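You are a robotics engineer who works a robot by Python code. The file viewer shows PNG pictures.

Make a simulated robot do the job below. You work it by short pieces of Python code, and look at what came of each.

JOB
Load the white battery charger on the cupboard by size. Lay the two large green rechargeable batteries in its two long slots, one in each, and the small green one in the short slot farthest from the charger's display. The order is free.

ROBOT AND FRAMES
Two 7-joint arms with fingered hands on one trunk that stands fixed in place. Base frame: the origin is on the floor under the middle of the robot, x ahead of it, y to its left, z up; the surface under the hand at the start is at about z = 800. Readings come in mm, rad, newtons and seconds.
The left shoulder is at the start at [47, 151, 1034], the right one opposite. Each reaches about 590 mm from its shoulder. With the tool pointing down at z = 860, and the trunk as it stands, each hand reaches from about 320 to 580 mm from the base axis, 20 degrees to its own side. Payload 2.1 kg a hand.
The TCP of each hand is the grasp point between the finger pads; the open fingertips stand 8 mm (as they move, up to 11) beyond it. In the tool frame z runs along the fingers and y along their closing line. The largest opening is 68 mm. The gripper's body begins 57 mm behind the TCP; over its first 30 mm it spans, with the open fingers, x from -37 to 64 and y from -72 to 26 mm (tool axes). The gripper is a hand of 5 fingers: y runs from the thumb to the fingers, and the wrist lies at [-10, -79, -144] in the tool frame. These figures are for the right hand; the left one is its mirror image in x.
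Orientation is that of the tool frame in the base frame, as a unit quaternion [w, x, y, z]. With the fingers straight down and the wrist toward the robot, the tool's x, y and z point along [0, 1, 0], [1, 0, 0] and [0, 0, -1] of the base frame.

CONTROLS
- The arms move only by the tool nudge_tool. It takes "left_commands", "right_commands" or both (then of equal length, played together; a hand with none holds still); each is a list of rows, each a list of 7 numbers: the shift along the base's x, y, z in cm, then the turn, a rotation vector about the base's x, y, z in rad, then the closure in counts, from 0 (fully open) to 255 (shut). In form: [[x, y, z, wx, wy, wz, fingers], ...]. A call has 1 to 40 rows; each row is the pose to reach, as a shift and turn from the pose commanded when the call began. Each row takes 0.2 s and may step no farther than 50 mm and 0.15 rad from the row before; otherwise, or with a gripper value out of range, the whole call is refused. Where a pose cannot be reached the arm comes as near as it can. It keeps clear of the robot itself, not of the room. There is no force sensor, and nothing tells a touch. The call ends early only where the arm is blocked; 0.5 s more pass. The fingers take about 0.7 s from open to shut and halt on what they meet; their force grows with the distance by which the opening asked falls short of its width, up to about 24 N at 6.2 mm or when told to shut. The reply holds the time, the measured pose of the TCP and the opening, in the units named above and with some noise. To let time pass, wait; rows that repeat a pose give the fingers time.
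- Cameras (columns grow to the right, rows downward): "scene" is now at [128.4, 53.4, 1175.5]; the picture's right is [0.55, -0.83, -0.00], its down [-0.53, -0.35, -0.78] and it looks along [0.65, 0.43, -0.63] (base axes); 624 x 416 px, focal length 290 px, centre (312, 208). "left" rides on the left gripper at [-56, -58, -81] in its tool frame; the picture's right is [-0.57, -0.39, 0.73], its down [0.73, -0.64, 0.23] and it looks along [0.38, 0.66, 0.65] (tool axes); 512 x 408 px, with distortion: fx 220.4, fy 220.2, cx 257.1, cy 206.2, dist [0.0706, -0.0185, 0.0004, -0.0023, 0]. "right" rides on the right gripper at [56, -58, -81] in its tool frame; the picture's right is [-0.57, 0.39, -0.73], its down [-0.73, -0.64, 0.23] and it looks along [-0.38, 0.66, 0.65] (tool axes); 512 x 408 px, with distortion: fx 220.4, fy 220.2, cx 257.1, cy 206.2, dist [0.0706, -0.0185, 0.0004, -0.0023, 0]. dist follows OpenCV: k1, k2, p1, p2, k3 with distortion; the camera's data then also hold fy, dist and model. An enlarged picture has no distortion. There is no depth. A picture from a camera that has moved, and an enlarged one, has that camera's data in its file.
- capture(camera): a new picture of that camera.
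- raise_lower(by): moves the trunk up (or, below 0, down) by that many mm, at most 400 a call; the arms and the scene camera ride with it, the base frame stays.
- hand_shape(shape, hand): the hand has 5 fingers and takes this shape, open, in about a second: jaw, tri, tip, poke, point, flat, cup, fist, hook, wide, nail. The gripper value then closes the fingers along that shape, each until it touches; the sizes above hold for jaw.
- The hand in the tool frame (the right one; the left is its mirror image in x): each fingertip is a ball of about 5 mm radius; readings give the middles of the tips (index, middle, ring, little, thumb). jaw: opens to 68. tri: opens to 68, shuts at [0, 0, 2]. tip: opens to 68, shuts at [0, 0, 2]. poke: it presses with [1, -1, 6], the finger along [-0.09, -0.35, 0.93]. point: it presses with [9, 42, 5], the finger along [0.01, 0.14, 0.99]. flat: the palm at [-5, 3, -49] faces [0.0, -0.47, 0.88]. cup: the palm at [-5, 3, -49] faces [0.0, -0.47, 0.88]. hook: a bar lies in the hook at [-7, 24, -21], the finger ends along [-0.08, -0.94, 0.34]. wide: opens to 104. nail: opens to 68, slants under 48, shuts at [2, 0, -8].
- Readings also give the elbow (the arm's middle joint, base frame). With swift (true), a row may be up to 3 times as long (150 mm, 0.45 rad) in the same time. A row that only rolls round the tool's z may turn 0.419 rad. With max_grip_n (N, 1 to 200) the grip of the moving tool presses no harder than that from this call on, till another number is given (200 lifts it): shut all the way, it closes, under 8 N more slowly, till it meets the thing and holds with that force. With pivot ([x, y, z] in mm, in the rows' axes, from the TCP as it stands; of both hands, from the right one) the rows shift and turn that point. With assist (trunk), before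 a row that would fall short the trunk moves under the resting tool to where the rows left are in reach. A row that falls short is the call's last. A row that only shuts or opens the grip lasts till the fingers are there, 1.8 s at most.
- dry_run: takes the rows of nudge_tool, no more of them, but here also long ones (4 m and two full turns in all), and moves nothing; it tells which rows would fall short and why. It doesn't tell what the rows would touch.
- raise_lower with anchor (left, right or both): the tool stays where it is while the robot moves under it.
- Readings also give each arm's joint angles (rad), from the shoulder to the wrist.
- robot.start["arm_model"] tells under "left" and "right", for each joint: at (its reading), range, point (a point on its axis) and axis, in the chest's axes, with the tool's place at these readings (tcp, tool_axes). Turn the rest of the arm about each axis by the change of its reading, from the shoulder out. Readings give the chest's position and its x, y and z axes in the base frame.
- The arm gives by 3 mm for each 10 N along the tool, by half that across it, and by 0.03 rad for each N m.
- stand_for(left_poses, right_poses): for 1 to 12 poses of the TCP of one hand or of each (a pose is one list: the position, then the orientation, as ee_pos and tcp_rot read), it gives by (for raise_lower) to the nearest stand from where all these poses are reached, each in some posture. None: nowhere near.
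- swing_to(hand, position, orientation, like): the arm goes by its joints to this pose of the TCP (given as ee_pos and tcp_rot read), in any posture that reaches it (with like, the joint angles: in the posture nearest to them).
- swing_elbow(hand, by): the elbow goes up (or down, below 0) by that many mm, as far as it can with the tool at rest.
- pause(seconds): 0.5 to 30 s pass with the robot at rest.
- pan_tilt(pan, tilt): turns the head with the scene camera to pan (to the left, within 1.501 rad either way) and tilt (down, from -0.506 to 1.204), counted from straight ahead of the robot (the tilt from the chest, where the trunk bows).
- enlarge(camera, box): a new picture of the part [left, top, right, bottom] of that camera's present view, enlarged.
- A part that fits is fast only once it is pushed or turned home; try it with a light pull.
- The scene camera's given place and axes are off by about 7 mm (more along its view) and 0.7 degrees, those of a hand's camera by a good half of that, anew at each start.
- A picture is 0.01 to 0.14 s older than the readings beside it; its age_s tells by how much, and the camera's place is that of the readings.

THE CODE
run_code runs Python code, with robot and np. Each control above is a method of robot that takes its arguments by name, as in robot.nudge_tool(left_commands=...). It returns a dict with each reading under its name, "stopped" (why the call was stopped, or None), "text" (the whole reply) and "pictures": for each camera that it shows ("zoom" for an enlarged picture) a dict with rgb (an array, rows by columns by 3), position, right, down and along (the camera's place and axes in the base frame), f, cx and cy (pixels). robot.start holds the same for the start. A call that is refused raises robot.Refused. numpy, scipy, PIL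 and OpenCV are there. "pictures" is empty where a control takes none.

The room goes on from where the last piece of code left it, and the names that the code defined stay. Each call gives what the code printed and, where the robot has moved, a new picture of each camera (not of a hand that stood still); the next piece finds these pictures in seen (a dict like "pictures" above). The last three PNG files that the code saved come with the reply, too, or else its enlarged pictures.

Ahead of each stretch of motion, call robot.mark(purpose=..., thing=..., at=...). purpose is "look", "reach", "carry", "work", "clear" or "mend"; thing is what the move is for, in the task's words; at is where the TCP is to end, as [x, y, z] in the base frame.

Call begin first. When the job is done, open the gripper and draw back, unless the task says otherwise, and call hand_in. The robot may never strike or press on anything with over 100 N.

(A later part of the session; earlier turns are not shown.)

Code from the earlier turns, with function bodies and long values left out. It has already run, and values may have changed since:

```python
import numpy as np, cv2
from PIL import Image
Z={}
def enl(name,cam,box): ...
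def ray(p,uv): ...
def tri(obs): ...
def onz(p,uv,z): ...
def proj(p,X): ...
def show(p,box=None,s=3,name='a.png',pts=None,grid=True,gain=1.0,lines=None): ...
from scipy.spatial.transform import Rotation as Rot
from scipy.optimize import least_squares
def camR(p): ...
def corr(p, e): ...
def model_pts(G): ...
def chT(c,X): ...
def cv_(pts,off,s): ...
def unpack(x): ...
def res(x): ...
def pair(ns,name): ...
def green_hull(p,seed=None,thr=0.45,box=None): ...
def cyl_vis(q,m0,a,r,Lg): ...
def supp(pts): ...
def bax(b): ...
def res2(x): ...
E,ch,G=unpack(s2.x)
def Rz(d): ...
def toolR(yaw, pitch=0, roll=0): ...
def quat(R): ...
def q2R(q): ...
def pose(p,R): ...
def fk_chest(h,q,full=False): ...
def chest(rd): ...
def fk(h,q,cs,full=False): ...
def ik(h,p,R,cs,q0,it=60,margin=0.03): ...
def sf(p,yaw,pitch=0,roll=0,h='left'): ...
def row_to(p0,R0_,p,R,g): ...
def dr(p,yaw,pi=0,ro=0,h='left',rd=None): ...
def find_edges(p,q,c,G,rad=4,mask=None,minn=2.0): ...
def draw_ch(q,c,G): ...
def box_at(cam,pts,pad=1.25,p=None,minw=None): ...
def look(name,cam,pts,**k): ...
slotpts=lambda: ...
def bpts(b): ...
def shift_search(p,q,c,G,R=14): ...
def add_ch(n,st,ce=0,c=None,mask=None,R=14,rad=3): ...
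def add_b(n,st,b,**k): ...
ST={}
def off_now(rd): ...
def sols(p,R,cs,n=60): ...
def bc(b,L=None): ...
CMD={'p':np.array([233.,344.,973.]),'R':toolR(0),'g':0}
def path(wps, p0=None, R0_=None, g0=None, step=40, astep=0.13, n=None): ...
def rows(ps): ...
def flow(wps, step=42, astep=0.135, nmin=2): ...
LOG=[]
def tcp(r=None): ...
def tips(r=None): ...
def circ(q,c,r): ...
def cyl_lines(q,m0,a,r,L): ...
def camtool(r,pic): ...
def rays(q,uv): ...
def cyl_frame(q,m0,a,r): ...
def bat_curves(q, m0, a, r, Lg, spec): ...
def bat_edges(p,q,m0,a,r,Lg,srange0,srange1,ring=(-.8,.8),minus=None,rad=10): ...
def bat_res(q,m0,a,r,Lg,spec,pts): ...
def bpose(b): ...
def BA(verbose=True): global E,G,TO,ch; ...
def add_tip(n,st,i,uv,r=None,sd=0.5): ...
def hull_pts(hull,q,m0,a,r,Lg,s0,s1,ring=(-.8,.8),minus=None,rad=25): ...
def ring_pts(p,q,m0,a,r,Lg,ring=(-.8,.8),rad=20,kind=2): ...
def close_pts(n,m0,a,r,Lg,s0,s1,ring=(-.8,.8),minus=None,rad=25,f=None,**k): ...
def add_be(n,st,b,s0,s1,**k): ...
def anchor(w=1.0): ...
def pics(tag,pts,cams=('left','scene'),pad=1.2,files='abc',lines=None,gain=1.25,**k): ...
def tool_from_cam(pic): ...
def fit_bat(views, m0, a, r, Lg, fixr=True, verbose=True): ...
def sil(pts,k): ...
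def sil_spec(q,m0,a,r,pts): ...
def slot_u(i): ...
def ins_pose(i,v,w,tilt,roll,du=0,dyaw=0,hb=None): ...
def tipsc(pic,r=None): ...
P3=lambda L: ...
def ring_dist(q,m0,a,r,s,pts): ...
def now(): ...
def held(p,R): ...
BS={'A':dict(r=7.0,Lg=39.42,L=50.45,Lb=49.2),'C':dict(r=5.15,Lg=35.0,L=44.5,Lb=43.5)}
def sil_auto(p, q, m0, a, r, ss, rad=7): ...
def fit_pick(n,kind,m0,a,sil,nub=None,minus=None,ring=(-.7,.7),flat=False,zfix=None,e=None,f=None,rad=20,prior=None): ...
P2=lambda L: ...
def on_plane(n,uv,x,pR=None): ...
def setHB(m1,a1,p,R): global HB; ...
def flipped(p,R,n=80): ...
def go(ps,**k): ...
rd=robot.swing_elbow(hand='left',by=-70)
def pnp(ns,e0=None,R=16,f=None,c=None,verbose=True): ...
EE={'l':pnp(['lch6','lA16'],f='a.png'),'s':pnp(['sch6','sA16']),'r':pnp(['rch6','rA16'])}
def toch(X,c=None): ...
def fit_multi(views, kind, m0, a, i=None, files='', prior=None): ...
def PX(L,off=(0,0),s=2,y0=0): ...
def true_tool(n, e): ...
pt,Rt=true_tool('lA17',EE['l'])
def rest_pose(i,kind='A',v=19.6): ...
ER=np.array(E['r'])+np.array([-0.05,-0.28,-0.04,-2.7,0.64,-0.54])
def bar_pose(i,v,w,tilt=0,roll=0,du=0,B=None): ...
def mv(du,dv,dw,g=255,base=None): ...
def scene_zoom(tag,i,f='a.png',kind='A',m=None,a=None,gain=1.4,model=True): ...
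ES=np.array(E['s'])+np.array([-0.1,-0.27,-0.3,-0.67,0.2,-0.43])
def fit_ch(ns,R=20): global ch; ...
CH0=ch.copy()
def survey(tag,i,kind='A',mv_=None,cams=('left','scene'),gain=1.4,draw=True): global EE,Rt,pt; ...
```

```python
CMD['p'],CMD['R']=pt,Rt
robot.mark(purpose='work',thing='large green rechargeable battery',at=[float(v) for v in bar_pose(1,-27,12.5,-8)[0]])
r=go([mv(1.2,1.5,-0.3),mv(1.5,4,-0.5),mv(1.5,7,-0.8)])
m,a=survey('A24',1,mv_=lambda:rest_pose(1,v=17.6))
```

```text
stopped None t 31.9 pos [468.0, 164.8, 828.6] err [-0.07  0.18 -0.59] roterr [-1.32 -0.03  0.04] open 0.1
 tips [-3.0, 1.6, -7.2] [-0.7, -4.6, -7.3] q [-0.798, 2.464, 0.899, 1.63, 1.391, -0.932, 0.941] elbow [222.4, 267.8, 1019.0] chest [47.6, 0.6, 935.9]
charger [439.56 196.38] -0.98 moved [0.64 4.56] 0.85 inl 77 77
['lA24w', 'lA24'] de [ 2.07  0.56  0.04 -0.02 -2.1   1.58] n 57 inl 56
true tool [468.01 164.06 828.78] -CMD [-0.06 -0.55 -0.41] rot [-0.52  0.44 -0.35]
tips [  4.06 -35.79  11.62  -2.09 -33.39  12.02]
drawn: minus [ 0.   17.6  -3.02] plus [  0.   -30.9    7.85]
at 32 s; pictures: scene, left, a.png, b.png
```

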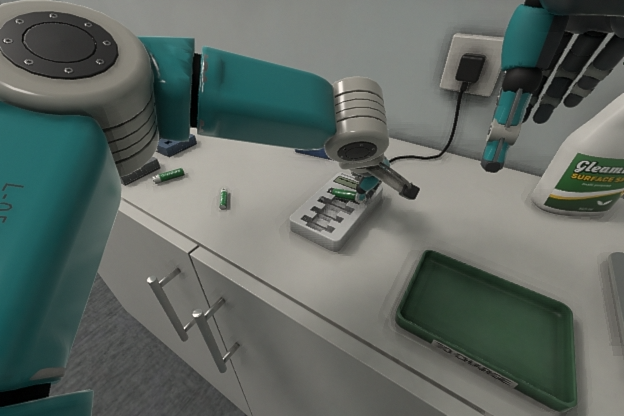

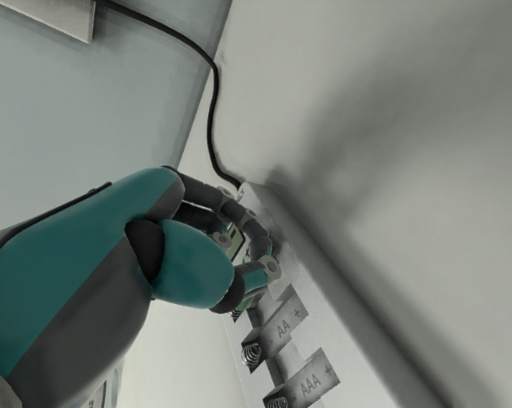

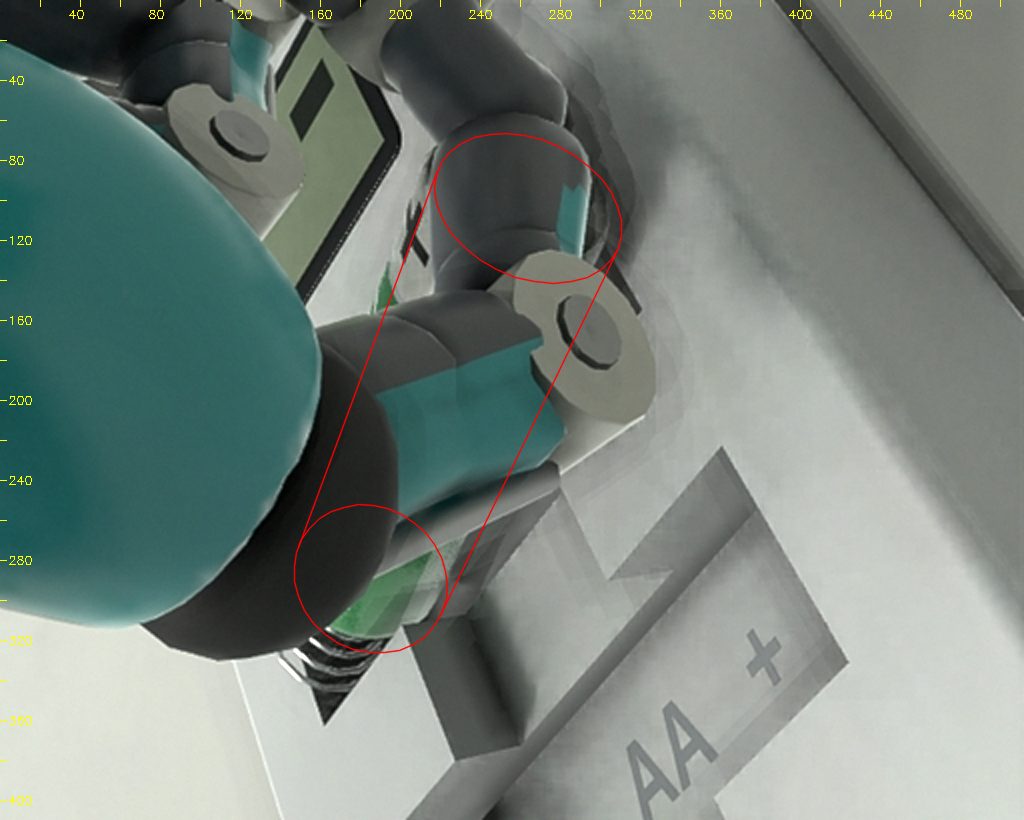

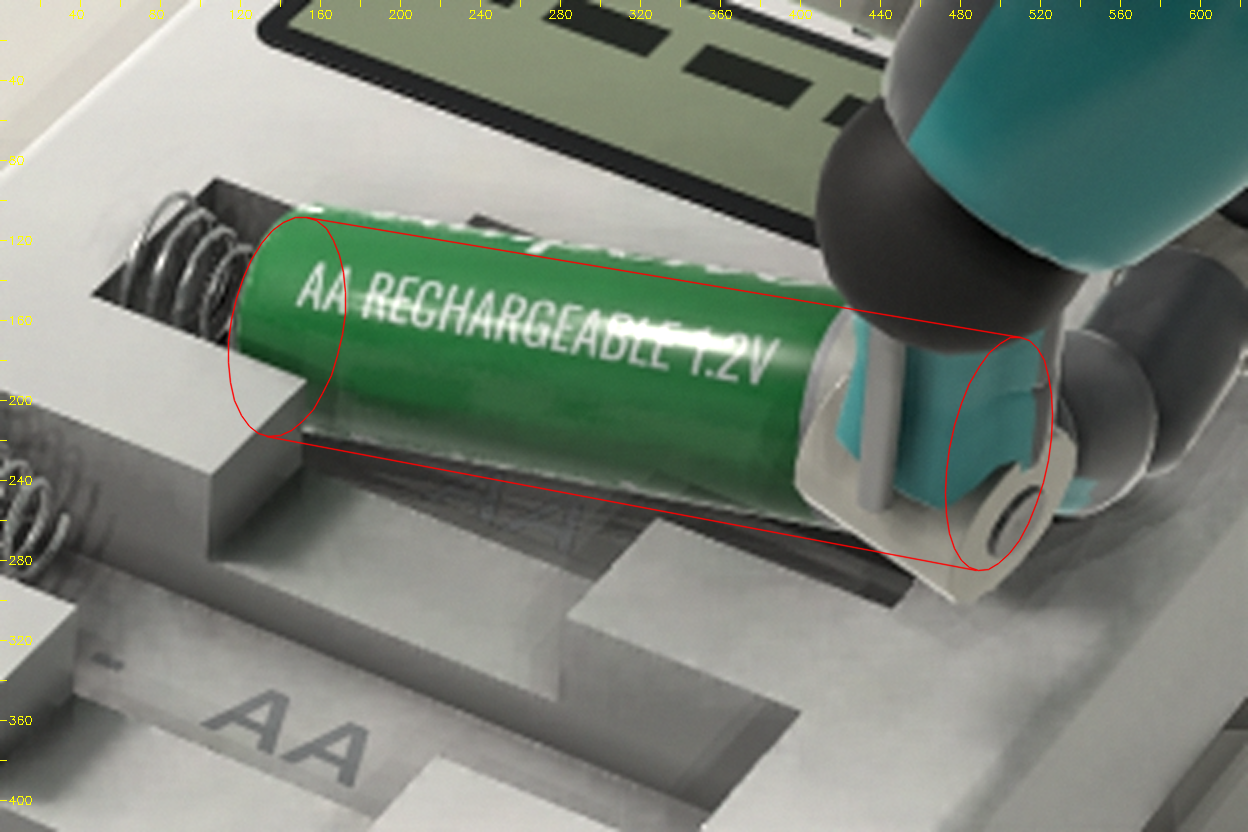

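```python
q=corr(Z['sch1'],E['s']+ST['s1'])
for nm,uv in {'spring edge':(185,100),'spring edge2':(100,176),'plus edge':(560,208),'plus edge2':(450,330),'near edge':(150,345)}.items(): print(nm,toch(onz(q,uv,CH0[2]-0.5),CH0))
CR={'p':np.array(rd['right_ee_pos']),'R':q2R(rd['right_tcp_rot']),'g':0}
PK=np.array([1.,-1,6])-4.6*np.array([-0.09,-0.35,0.93])
def poke_pose(i,v,w,du=0,yaw=55,roll=-28,pitch=0,B=None):
    R=toolR(yaw,pitch,roll);return chT(ch,[slot_u(i)+du,v,w])[0]-R@(PK if B is None else B),R
def rowsR(ps): return [row_to(CR['p'],CR['R'],p,R,int(round(g))) for p,R,g in ps]
hold=bar_pose(1,33,1.5,12);lp=[(CMD['p']+[0,-2,12],CMD['R'],255),bar_pose(1,20,24,10)+(255,),hold+(255,),hold+(255,),hold+(255,),hold+(255,)]
for yaw,roll in ((55,-28),(45,-28),(65,-35),(55,-40),(40,-20)):
    pp,RR=poke_pose(1,-38,13,1.5,yaw,roll);pe,_=poke_pose(1,-15,8,0,yaw,roll)
    rp=[(CR['p'],CR['R'],0)]*3+[(pp+[-20,-30,30],RR,0),(pp,RR,0),(pe,RR,0)]
    print(yaw,roll,'finger',RR@[-0.09,-0.35,0.93],'wrist',pp+RR@[-10,-79,-144],np.linalg.norm(pe+RR@[-10,-79,-144]-[62,-151,934]))
    print('   ',[l for l in robot.dry_run(left_commands=rows(lp),right_commands=rowsR(rp))['text'].split('\n') if 'fingertips' not in l])
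```

```text
spring edge [ 0.64 40.03 -0.5 ]
spring edge2 [-30.84  39.82  -0.5 ]
plus edge [ 14.82 -42.13  -0.5 ]
plus edge2 [-29.54 -40.87  -0.5 ]
near edge [-65.53   3.01  -0.5 ]
55 -28 finger [ 0.15  0.05 -0.99] wrist [396.65  37.74 928.19] 395.23362063636085
    ['every row is in reach']
45 -28 finger [ 0.15  0.03 -0.99] wrist [376.85  51.76 928.19] 386.6863796310593
    ['every row is in reach']
65 -35 finger [ 0.19  0.19 -0.96] wrist [414.32  18.23 910.6 ] 401.39069894913365
    ['every row is in reach']
55 -40 finger [ 0.26  0.22 -0.94] wrist [387.5   24.67 897.36] 382.682047918697
    ['every row is in reach']
40 -20 finger [ 0.05 -0.08 -0.99] wrist [378.7   69.04 946.6 ] 398.42108688314516
    ['every row is in reach']
at 32 s; pictures: scene
```

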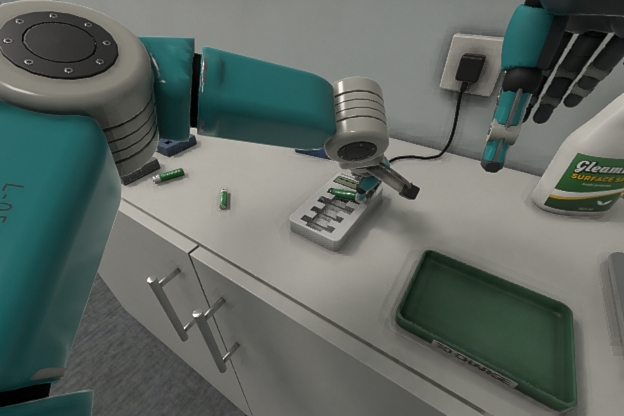

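```python
robot.mark(purpose='reach',thing='white battery charger',at=[float(v) for v in hold[0]])
rd=robot.hand_shape(shape='poke',hand='right');print(rd['right_fingertips'],rd['right_opening'],rd['right_ee_pos'],rd['right_tcp_rot'])
pr,Rr=np.array(rd['right_ee_pos']),q2R(rd['right_tcp_rot']);Tr=np.array([pr+Rr@np.array(t) for t in rd['right_fingertips']])
for cam,f in (('right','a.png'),('scene','b.png')):
    n=cam[0]+'PK';look(n,cam,Tr,pad=1.8);q=corr(Z[n],E[n[0]]);show(Z[n],s=2,name=f,gain=1.4,lines=[circ(q,t,5) for t in Tr]);print(proj(q,Tr[0]),Z[n]['f'])
print(Rr.T@(Z['rPK']['position']-pr),(Rr.T@camR(Z['rPK'])).ravel())
```

```text
[[0.6, 2.9, 2.7], [-6.7, -1.9, -29.1], [-17.5, -4.7, -32.4], [-25.7, -5.0, -37.3], [7.6, 0.7, -24.4]] 0.3 [343.9, 44.2, 1009.8] [0.0, 0.708, 0.707, -0.002]
[[115.18 160.61]] 652.6
[[185.2  315.55]] 1014.9
[ 54.89 -59.11 -81.69] [-0.57 -0.73 -0.38  0.39 -0.64  0.67 -0.73  0.23  0.65]
at 34 s; pictures: scene, right, a.png, b.png
```

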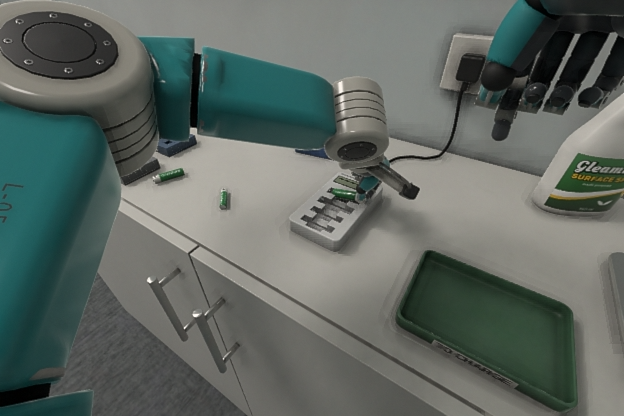

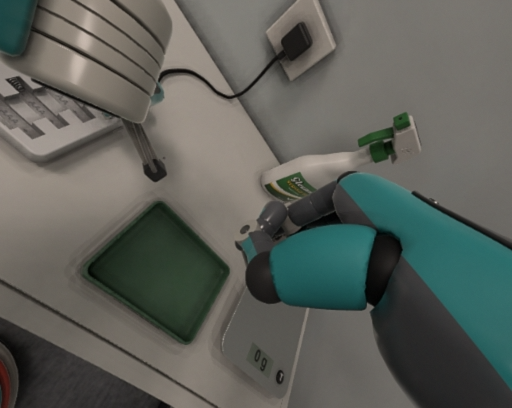

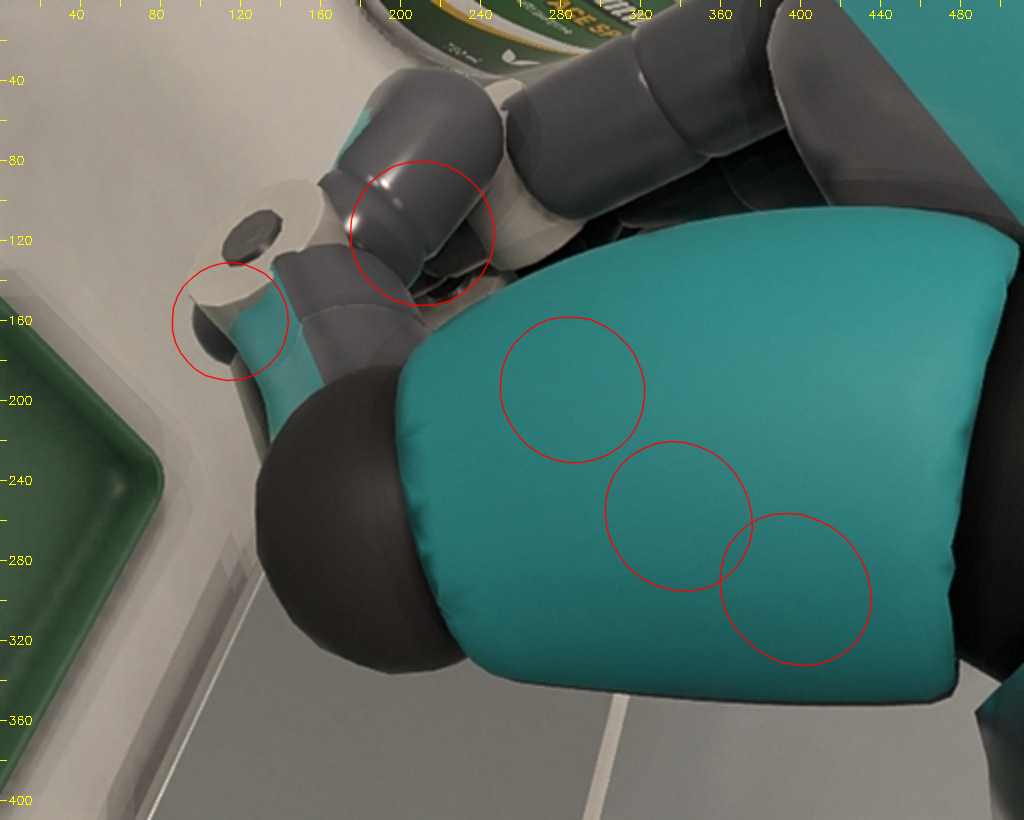

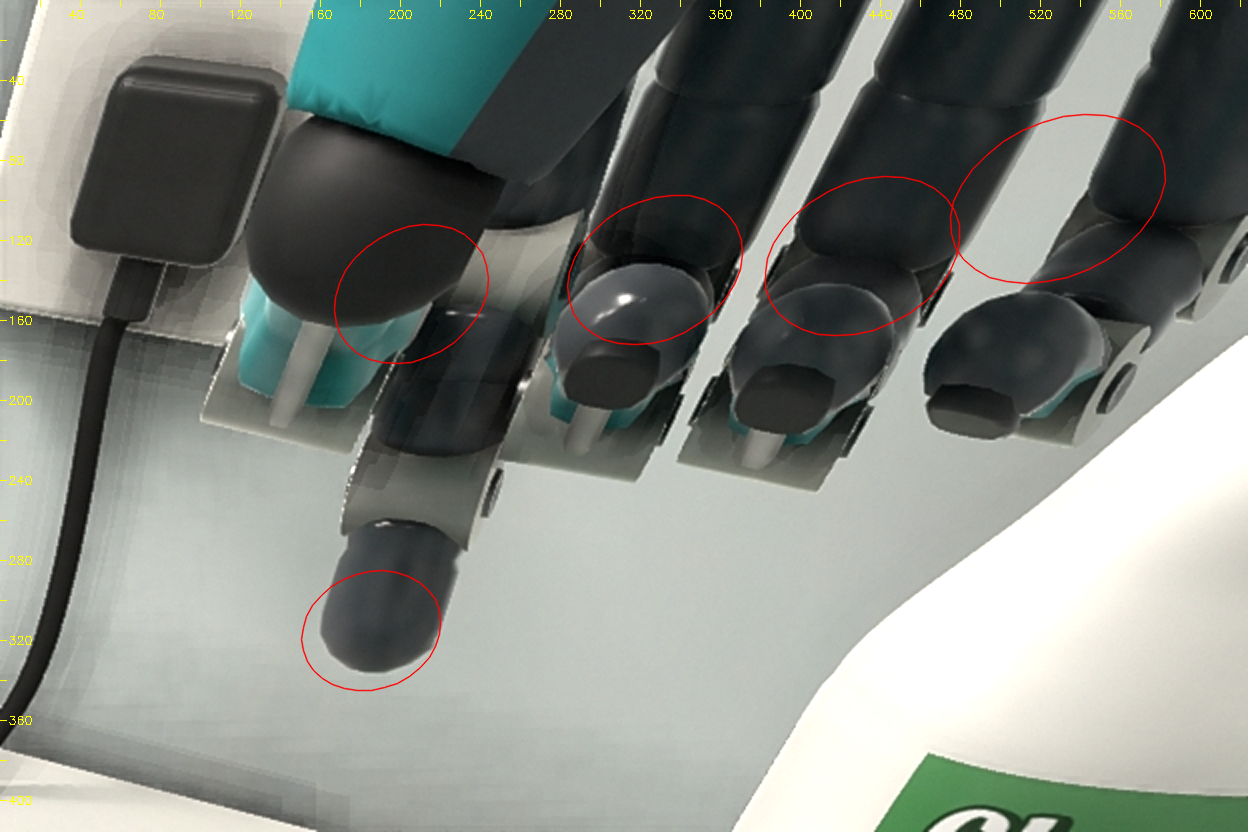

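```python
PK=np.array([0.6,2.9,2.7]);Bc=np.array([-1.85,-1.5,-7.25])
CR={'p':np.array(rd['right_ee_pos']),'R':q2R(rd['right_tcp_rot']),'g':0}
CMD['p'],CMD['R']=pt,Rt
def flowR(wps,**k):
    global CMD
    keep=CMD;CMD=CR
    try: return flow(wps,**k)
    finally: CMD=keep
def go2(lp,rp,**k):
    global rd
    n=max(len(lp or []),len(rp or []));a={}
    if lp: lp=lp+[lp[-1]]*(n-len(lp));a['left_commands']=rows(lp)
    if rp: rp=rp+[rp[-1]]*(n-len(rp));a['right_commands']=rowsR(rp)
    t=robot.dry_run(**a)['text']
    if 'every row is in reach' not in t: raise RuntimeError(t)
    r=robot.nudge_tool(**a,**k);rd=r;LOG.append(r);print('stopped',r['stopped'],'t',r['time'],'rows',n)
    for h,ps,C_ in (('left',lp,CMD),('right',rp,CR)):
        if not ps: continue
        C_['p'],C_['R'],C_['g']=np.array(ps[-1][0]),ps[-1][1],int(round(ps[-1][2]))
        print(h,r[h+'_ee_pos'],'err',np.array(r[h+'_ee_pos'])-C_['p'],'rot',Rot.from_matrix(q2R(r[h+'_tcp_rot'])@C_['R'].T).as_rotvec()*1e3,'open',r[h+'_opening'],'tips',r[h+'_fingertips'][0],r[h+'_fingertips'][4],'q',r[h+'_joint angles'],'elbow',r[h+'_elbow'])
    if r['stopped'] or 'short' in r['text']: print(r['text'])
    return r
YR,RR_=60,-32
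lp=[mv(0,-2.5,5),bar_pose(1,-33,24,-5)+(255,),bar_pose(1,-12,25,1)+(255,),bar_pose(1,12,21,7)+(255,),bar_pose(1,29,15,11)+(255,),bar_pose(1,33.5,9,12)+(255,),bar_pose(1,33.5,5,12)+(255,),bar_pose(1,33.5,3,12)+(255,),bar_pose(1,33.5,1.8,12)+(255,)]
pp,RR=poke_pose(1,-43,17,2,YR,RR_)
rp=flowR([(pp+[-32,-48,45],toolR(45,0,-24),0),(pp,RR,0)],step=36)
print(len(rp),[x[0].round() for x in rp])
r=go2(lp,rp)
m,a=survey('A25',1,mv_=lambda:rest_pose(1,v=17.6))
```

```text
10 [array([352.,  45., 999.]), array([365.,  49., 982.]), array([378.,  55., 963.]), array([392.,  65., 945.]), array([405.,  75., 926.]), array([419.,  88., 907.]), array([433., 101., 887.]), array([448., 119., 867.]), array([459., 138., 851.]), array([466., 149., 842.])]
stopped None t 37.4 rows 10
left [467.7, 229.7, 821.0] err [-0.39  0.    2.78] rot [2.51 1.31 2.79] open 0.1 tips [-2.5, 1.1, -8.0] [-0.7, -4.6, -7.3] q [-0.906, 2.154, 0.984, 1.47, 1.749, -0.75, 0.485] elbow [192.4, 321.5, 983.6]
right [464.2, 145.7, 841.7] err [-1.64 -3.53  0.05] rot [1.69 1.76 2.54] open 0.3 tips [2.5, 0.3, 1.3] [3.8, -2.0, -27.5] q [2.1, -0.003, -2.199, 1.208, -1.962, -0.086, -2.189] elbow [271.5, -131.1, 990.5]
charger [439.67 196.57] -1.02 moved [0.11 0.2 ] -0.03 inl 73 74
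['lA25w', 'lA25'] de [ 0.53 -1.41 -1.01 -2.62 -0.77 -0.19] n 93 inl 88
true tool [468.19 229.26 820.16] -CMD [ 0.11 -0.43  1.93] rot [4.31 0.9  1.48]
tips [ 2.6  32.37  4.6  -3.11 33.98  3.55]
drawn: minus [ 0.   17.6  -3.02] plus [  0.   -30.9    7.85]
at 37 s; pictures: scene, right, left, a.png, b.png
```

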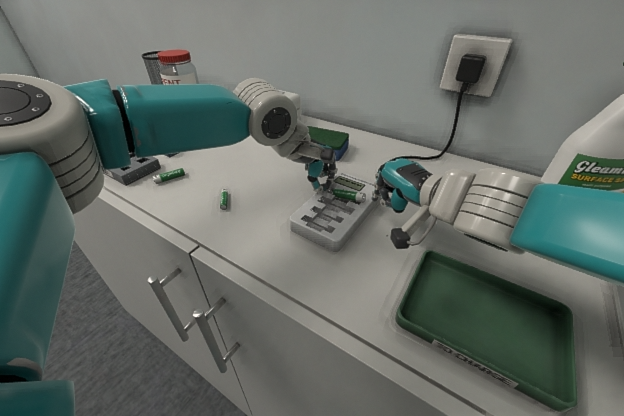

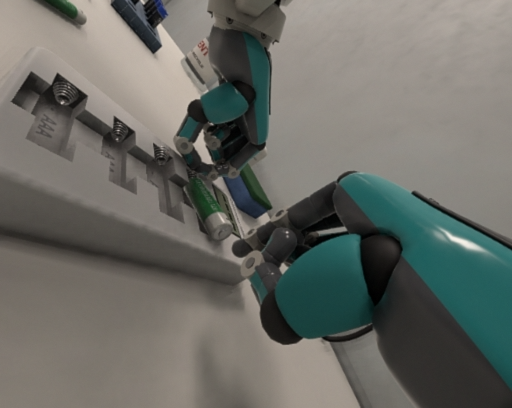

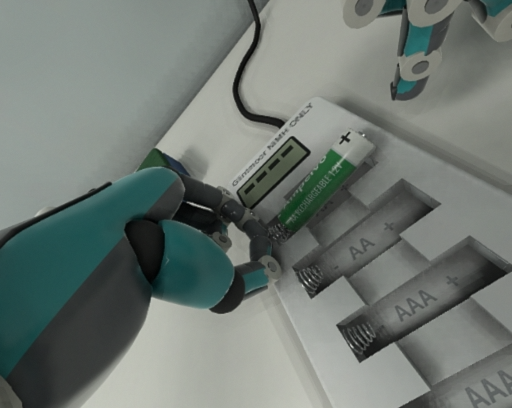

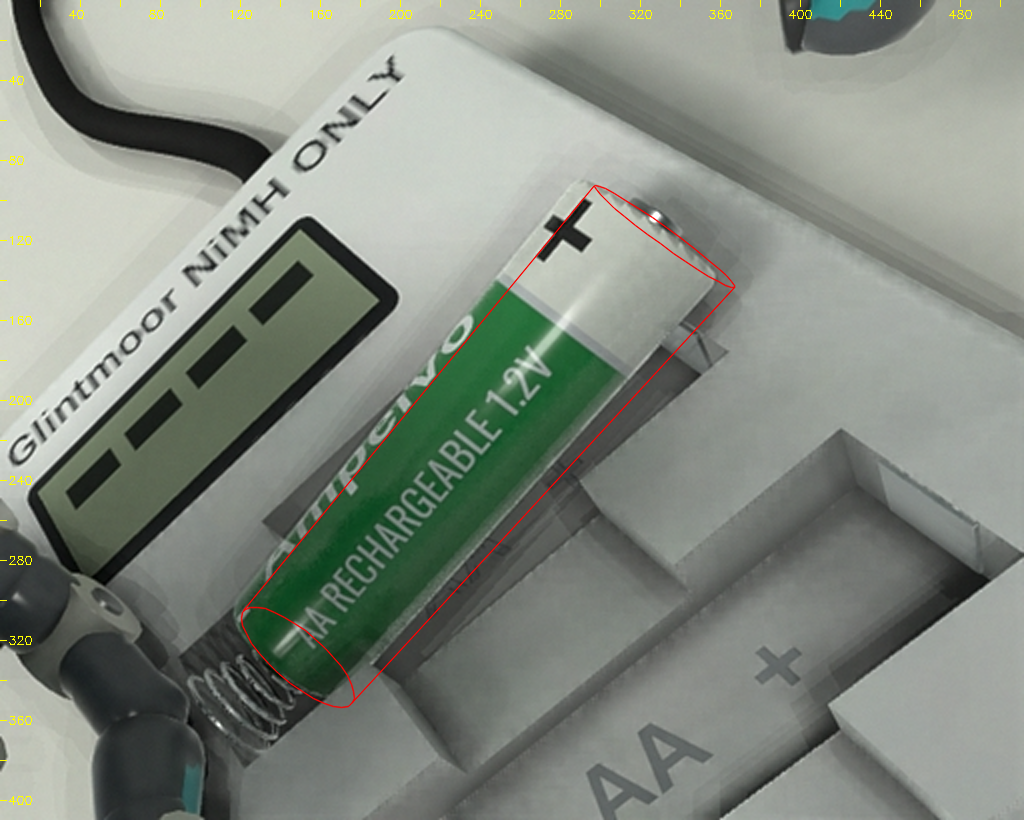

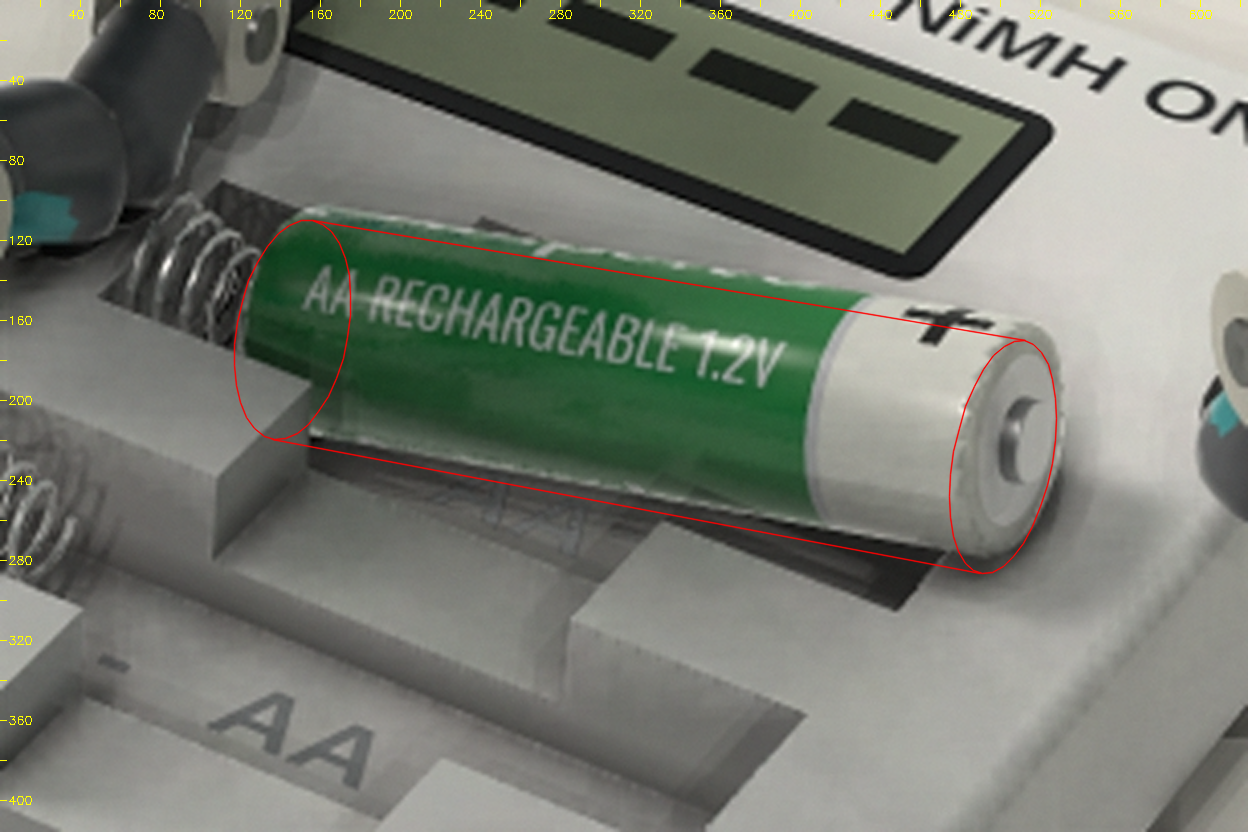

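```python
o=G['u1']
look('lA25m','left',chT(ch,[[o+9,29,0],[o-9,12,5],[o-9,29,0],[o+9,12,5]]),pad=1.1,minw=40);show(Z['lA25m'],s=2,name='a.png',gain=1.7)
def rtip():
    pr,Rr=np.array(rd['right_ee_pos']),q2R(rd['right_tcp_rot']);return pr+Rr@np.array(rd['right_fingertips'][0])
Tr=rtip();print('right tip by reading',toch(Tr)-[o,0,0])
pts=np.r_[[Tr+[0,0,12],Tr-[0,6,6]],chT(ch,[[o,-22,0],[o,-22,16],[o+9,-30,0],[o-9,-30,0]])]
look('rA25w','right',slotpts(),pad=1.05);EE['r']=pnp('rA25w',R=25)
ims=[]
for cam in ('left','scene','right'):
    c=cam[0];n=c+'A25t';look(n,cam,pts,pad=1.25,minw=40);q=corr(Z[n],EE[c]);show(Z[n],s=1.5,name='t.png',gain=1.5,lines=[circ(q,Tr,4.6)]);ims.append(np.array(Image.open('t.png'))[:615]);print(n,proj(q,Tr),Z[n]['f']/((Tr-q['position'])@q['along']))
Image.fromarray(np.concatenate([ims[0],ims[2]],1)).save('b.png');Image.fromarray(ims[1]).save('c.png')
```

```text
right tip by reading [ -2.76 -48.4   16.87]
['rA25w'] de [ 0.54 -2.19  0.74  0.63  4.09 -1.9 ] n 69 inl 68
lA25t [[324.54 151.34]] 8.514871147888769
sA25t [[419.66 208.49]] 10.817831467791876
rA25t [[305.63 294.15]] 12.388913369054674
at 37 s; pictures: t.png, b.png, c.png
```

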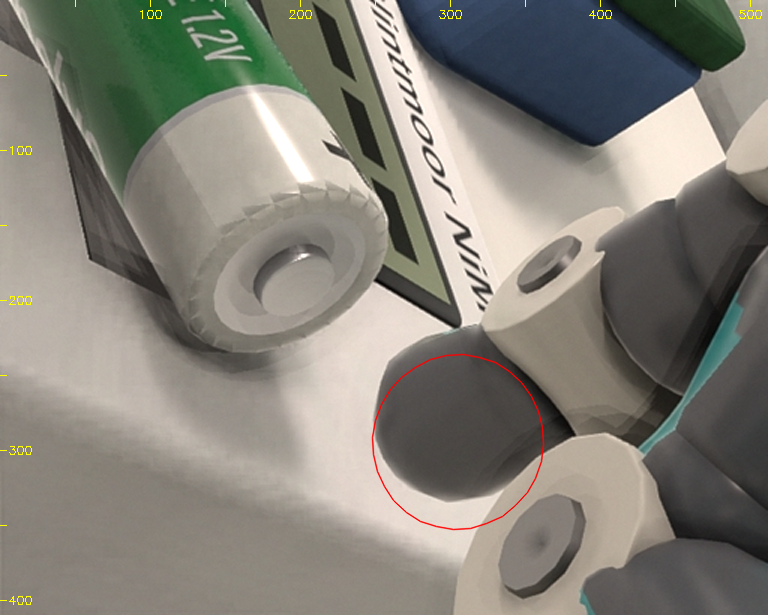

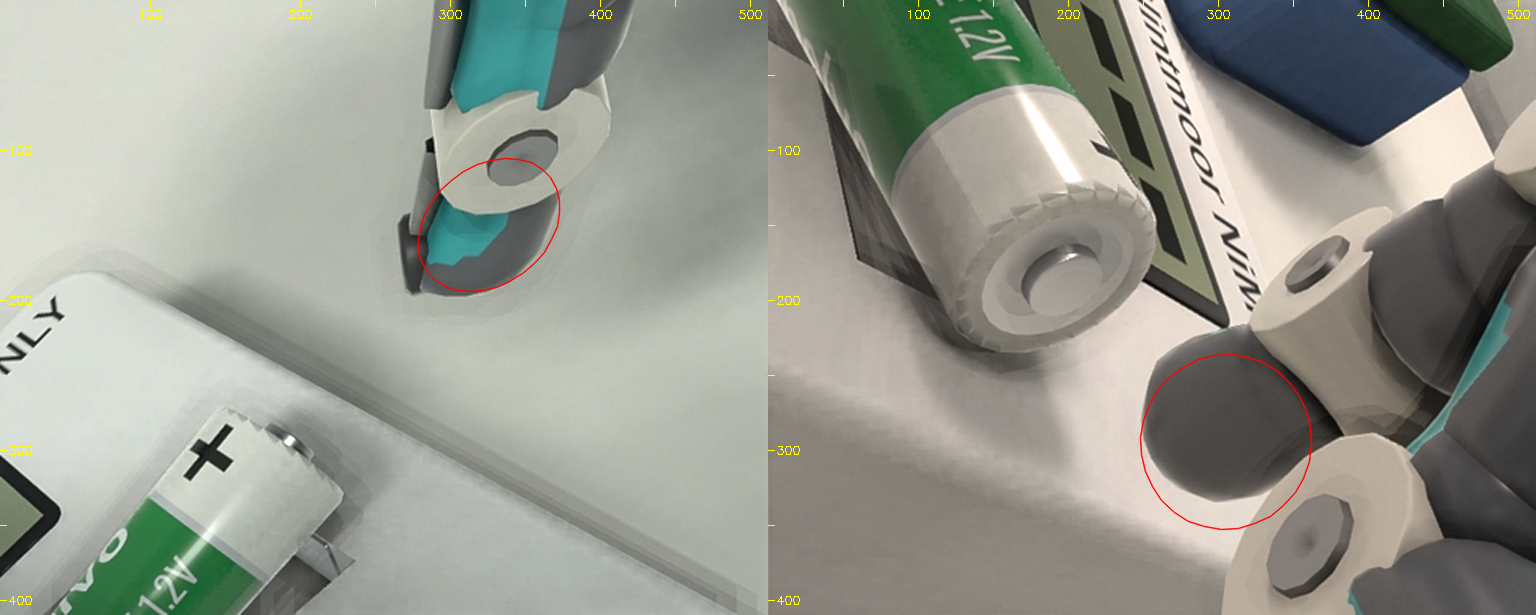

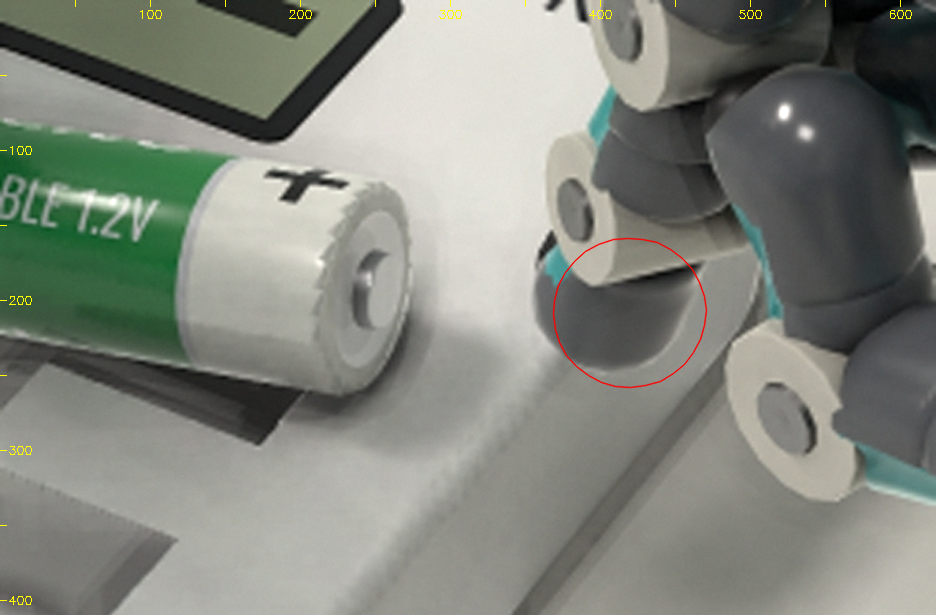

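```python
def tri_ch(obs,i):
    X,r_=tri([(corr(Z[n],EE[n[0]]),uv) for n,uv in obs]);print(toch(X)-[slot_u(i),0,0],np.array(r_));return X
Xt=tri_ch([('lA25t',(322,154)),('sA25t',(407,197)),('rA25t',(305,277))],1)
Xn=tri_ch([('lA25t',(196,291)),('sA25t',(255,194)),('rA25t',(198,191))],1)
print(Xt-Tr)
show(Z['lA25m'],s=2,name='a.png',gain=1.7)
look('rA25m','right',chT(ch,[[o+9,29,0],[o-9,5,5],[o-9,29,0],[o+9,5,8]]),pad=1.3,minw=40);show(Z['rA25m'],s=2,name='b.png',gain=1.7)
```

```text
[ -3.46 -47.36  17.82] [0.12 0.3  0.22]
[  1.42 -30.81   8.21] [0.13 0.08 0.14]
[-0.67  1.05  0.95]
at 37 s; pictures: a.png, b.png
```

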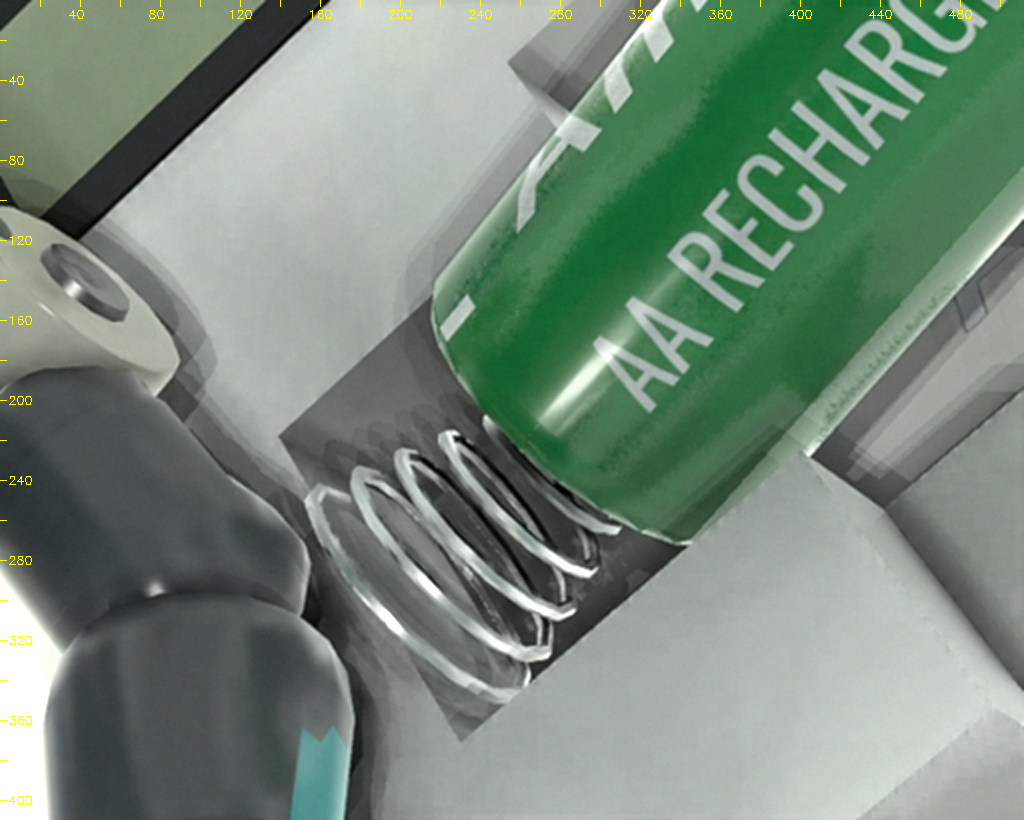

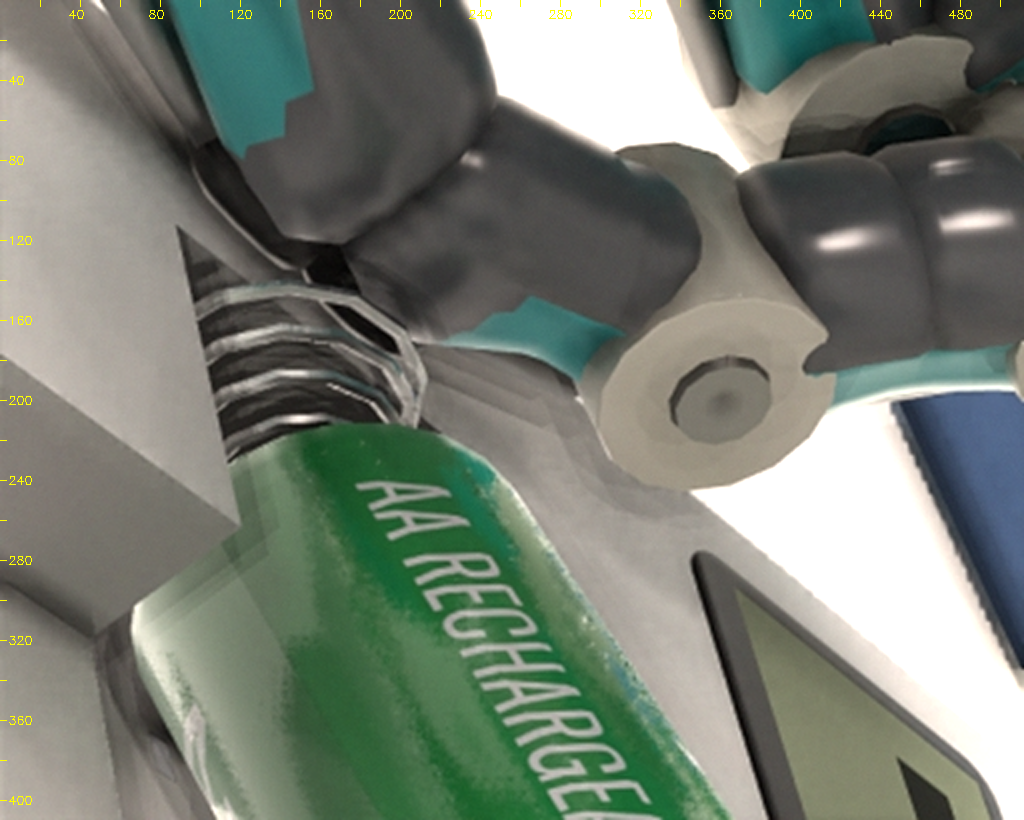

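```python
def mvR(du,dv,dw,R=None): return (CR['p']+Rz(np.degrees(ch[3]))@np.array([du,dv,dw]),CR['R'] if R is None else R,0)
robot.mark(purpose='work',thing='large green rechargeable battery',at=[float(v) for v in poke_pose(1,-27,7,0,YR,RR_)[0]])
r=go2(None,[mvR(2.5,5,-1.8),mvR(4,9,-2.7),mvR(4.3,12,-2.9)])
def three(tag,i,kind='A',tip=True):
    global EE,Tr
    o=slot_u(i);hl=BS[kind]['L']/2+2.6;look('s'+tag+'w','scene',slotpts(),pad=1.1);fit_ch(['s'+tag+'w'])
    look('l'+tag+'w','left',chT(ch,[[o+20,28,0],[o+20,-28,0],[o-50,28,0],[o-50,-28,0]]) if i<3 else slotpts(),pad=1.05);EE['l']=pnp('l'+tag+'w',e0=EE['l'],R=12)
    look('r'+tag+'w','right',slotpts(),pad=1.05);EE['r']=pnp('r'+tag+'w',e0=EE['r'],R=14)
    Tr=rtip()+DT;print('right tip (reading+offset)',toch(Tr)-[o,0,0])
    pts=np.r_[[Tr+[0,0,9],Tr-[0,5,5]],chT(ch,[[o,-hl+8,0],[o,-hl+8,14],[o+9,-hl-3,0],[o-9,-hl-3,0]])];ims=[]
    for cam in ('left','right','scene'):
        c=cam[0];n=c+tag+'t';look(n,cam,pts,pad=1.25,minw=40);q=corr(Z[n],EE[c]);show(Z[n],s=1.5,name='/tmp/t.png',gain=1.5,lines=[circ(q,Tr,4.6)]);ims.append(np.array(Image.open('/tmp/t.png'))[:615])
    Image.fromarray(np.concatenate(ims[:2],1)).save('a.png');Image.fromarray(ims[2]).save('b.png')
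    n='l'+tag+'m';look(n,'left',chT(ch,[[o+9,hl+2,0],[o-9,-hl-4,12],[o-9,hl+2,0],[o+9,-hl-4,12]]),pad=1.05);show(Z[n],s=2,name='c.png',gain=1.5)
DT=Xt-Tr
three('A26',1)
```

```text
stopped None t 38.3 rows 3
right [468.1, 159.6, 840.5] err [-2.25 -1.55  1.75] rot [1.69 1.76 2.54] open 0.3 tips [2.5, 0.3, 1.3] [3.8, -2.0, -27.5] q [2.087, -0.091, -2.251, 1.1, -2.068, -0.127, -2.023] elbow [268.2, -111.5, 989.0]
charger [439.62 196.65] -1.03 moved [-0.05  0.08] -0.02 inl 72 73
['lA26w'] de [ 0.19 -0.09 -0.08 -0.95 -2.42  0.94] n 58 inl 56
['rA26w'] de [-0.17  0.59 -1.41 -0.11  0.52  2.46] n 67 inl 63
right tip (reading+offset) [  0.26 -33.46  16.62]
at 38 s; pictures: scene, right, a.png, b.png, c.png
```

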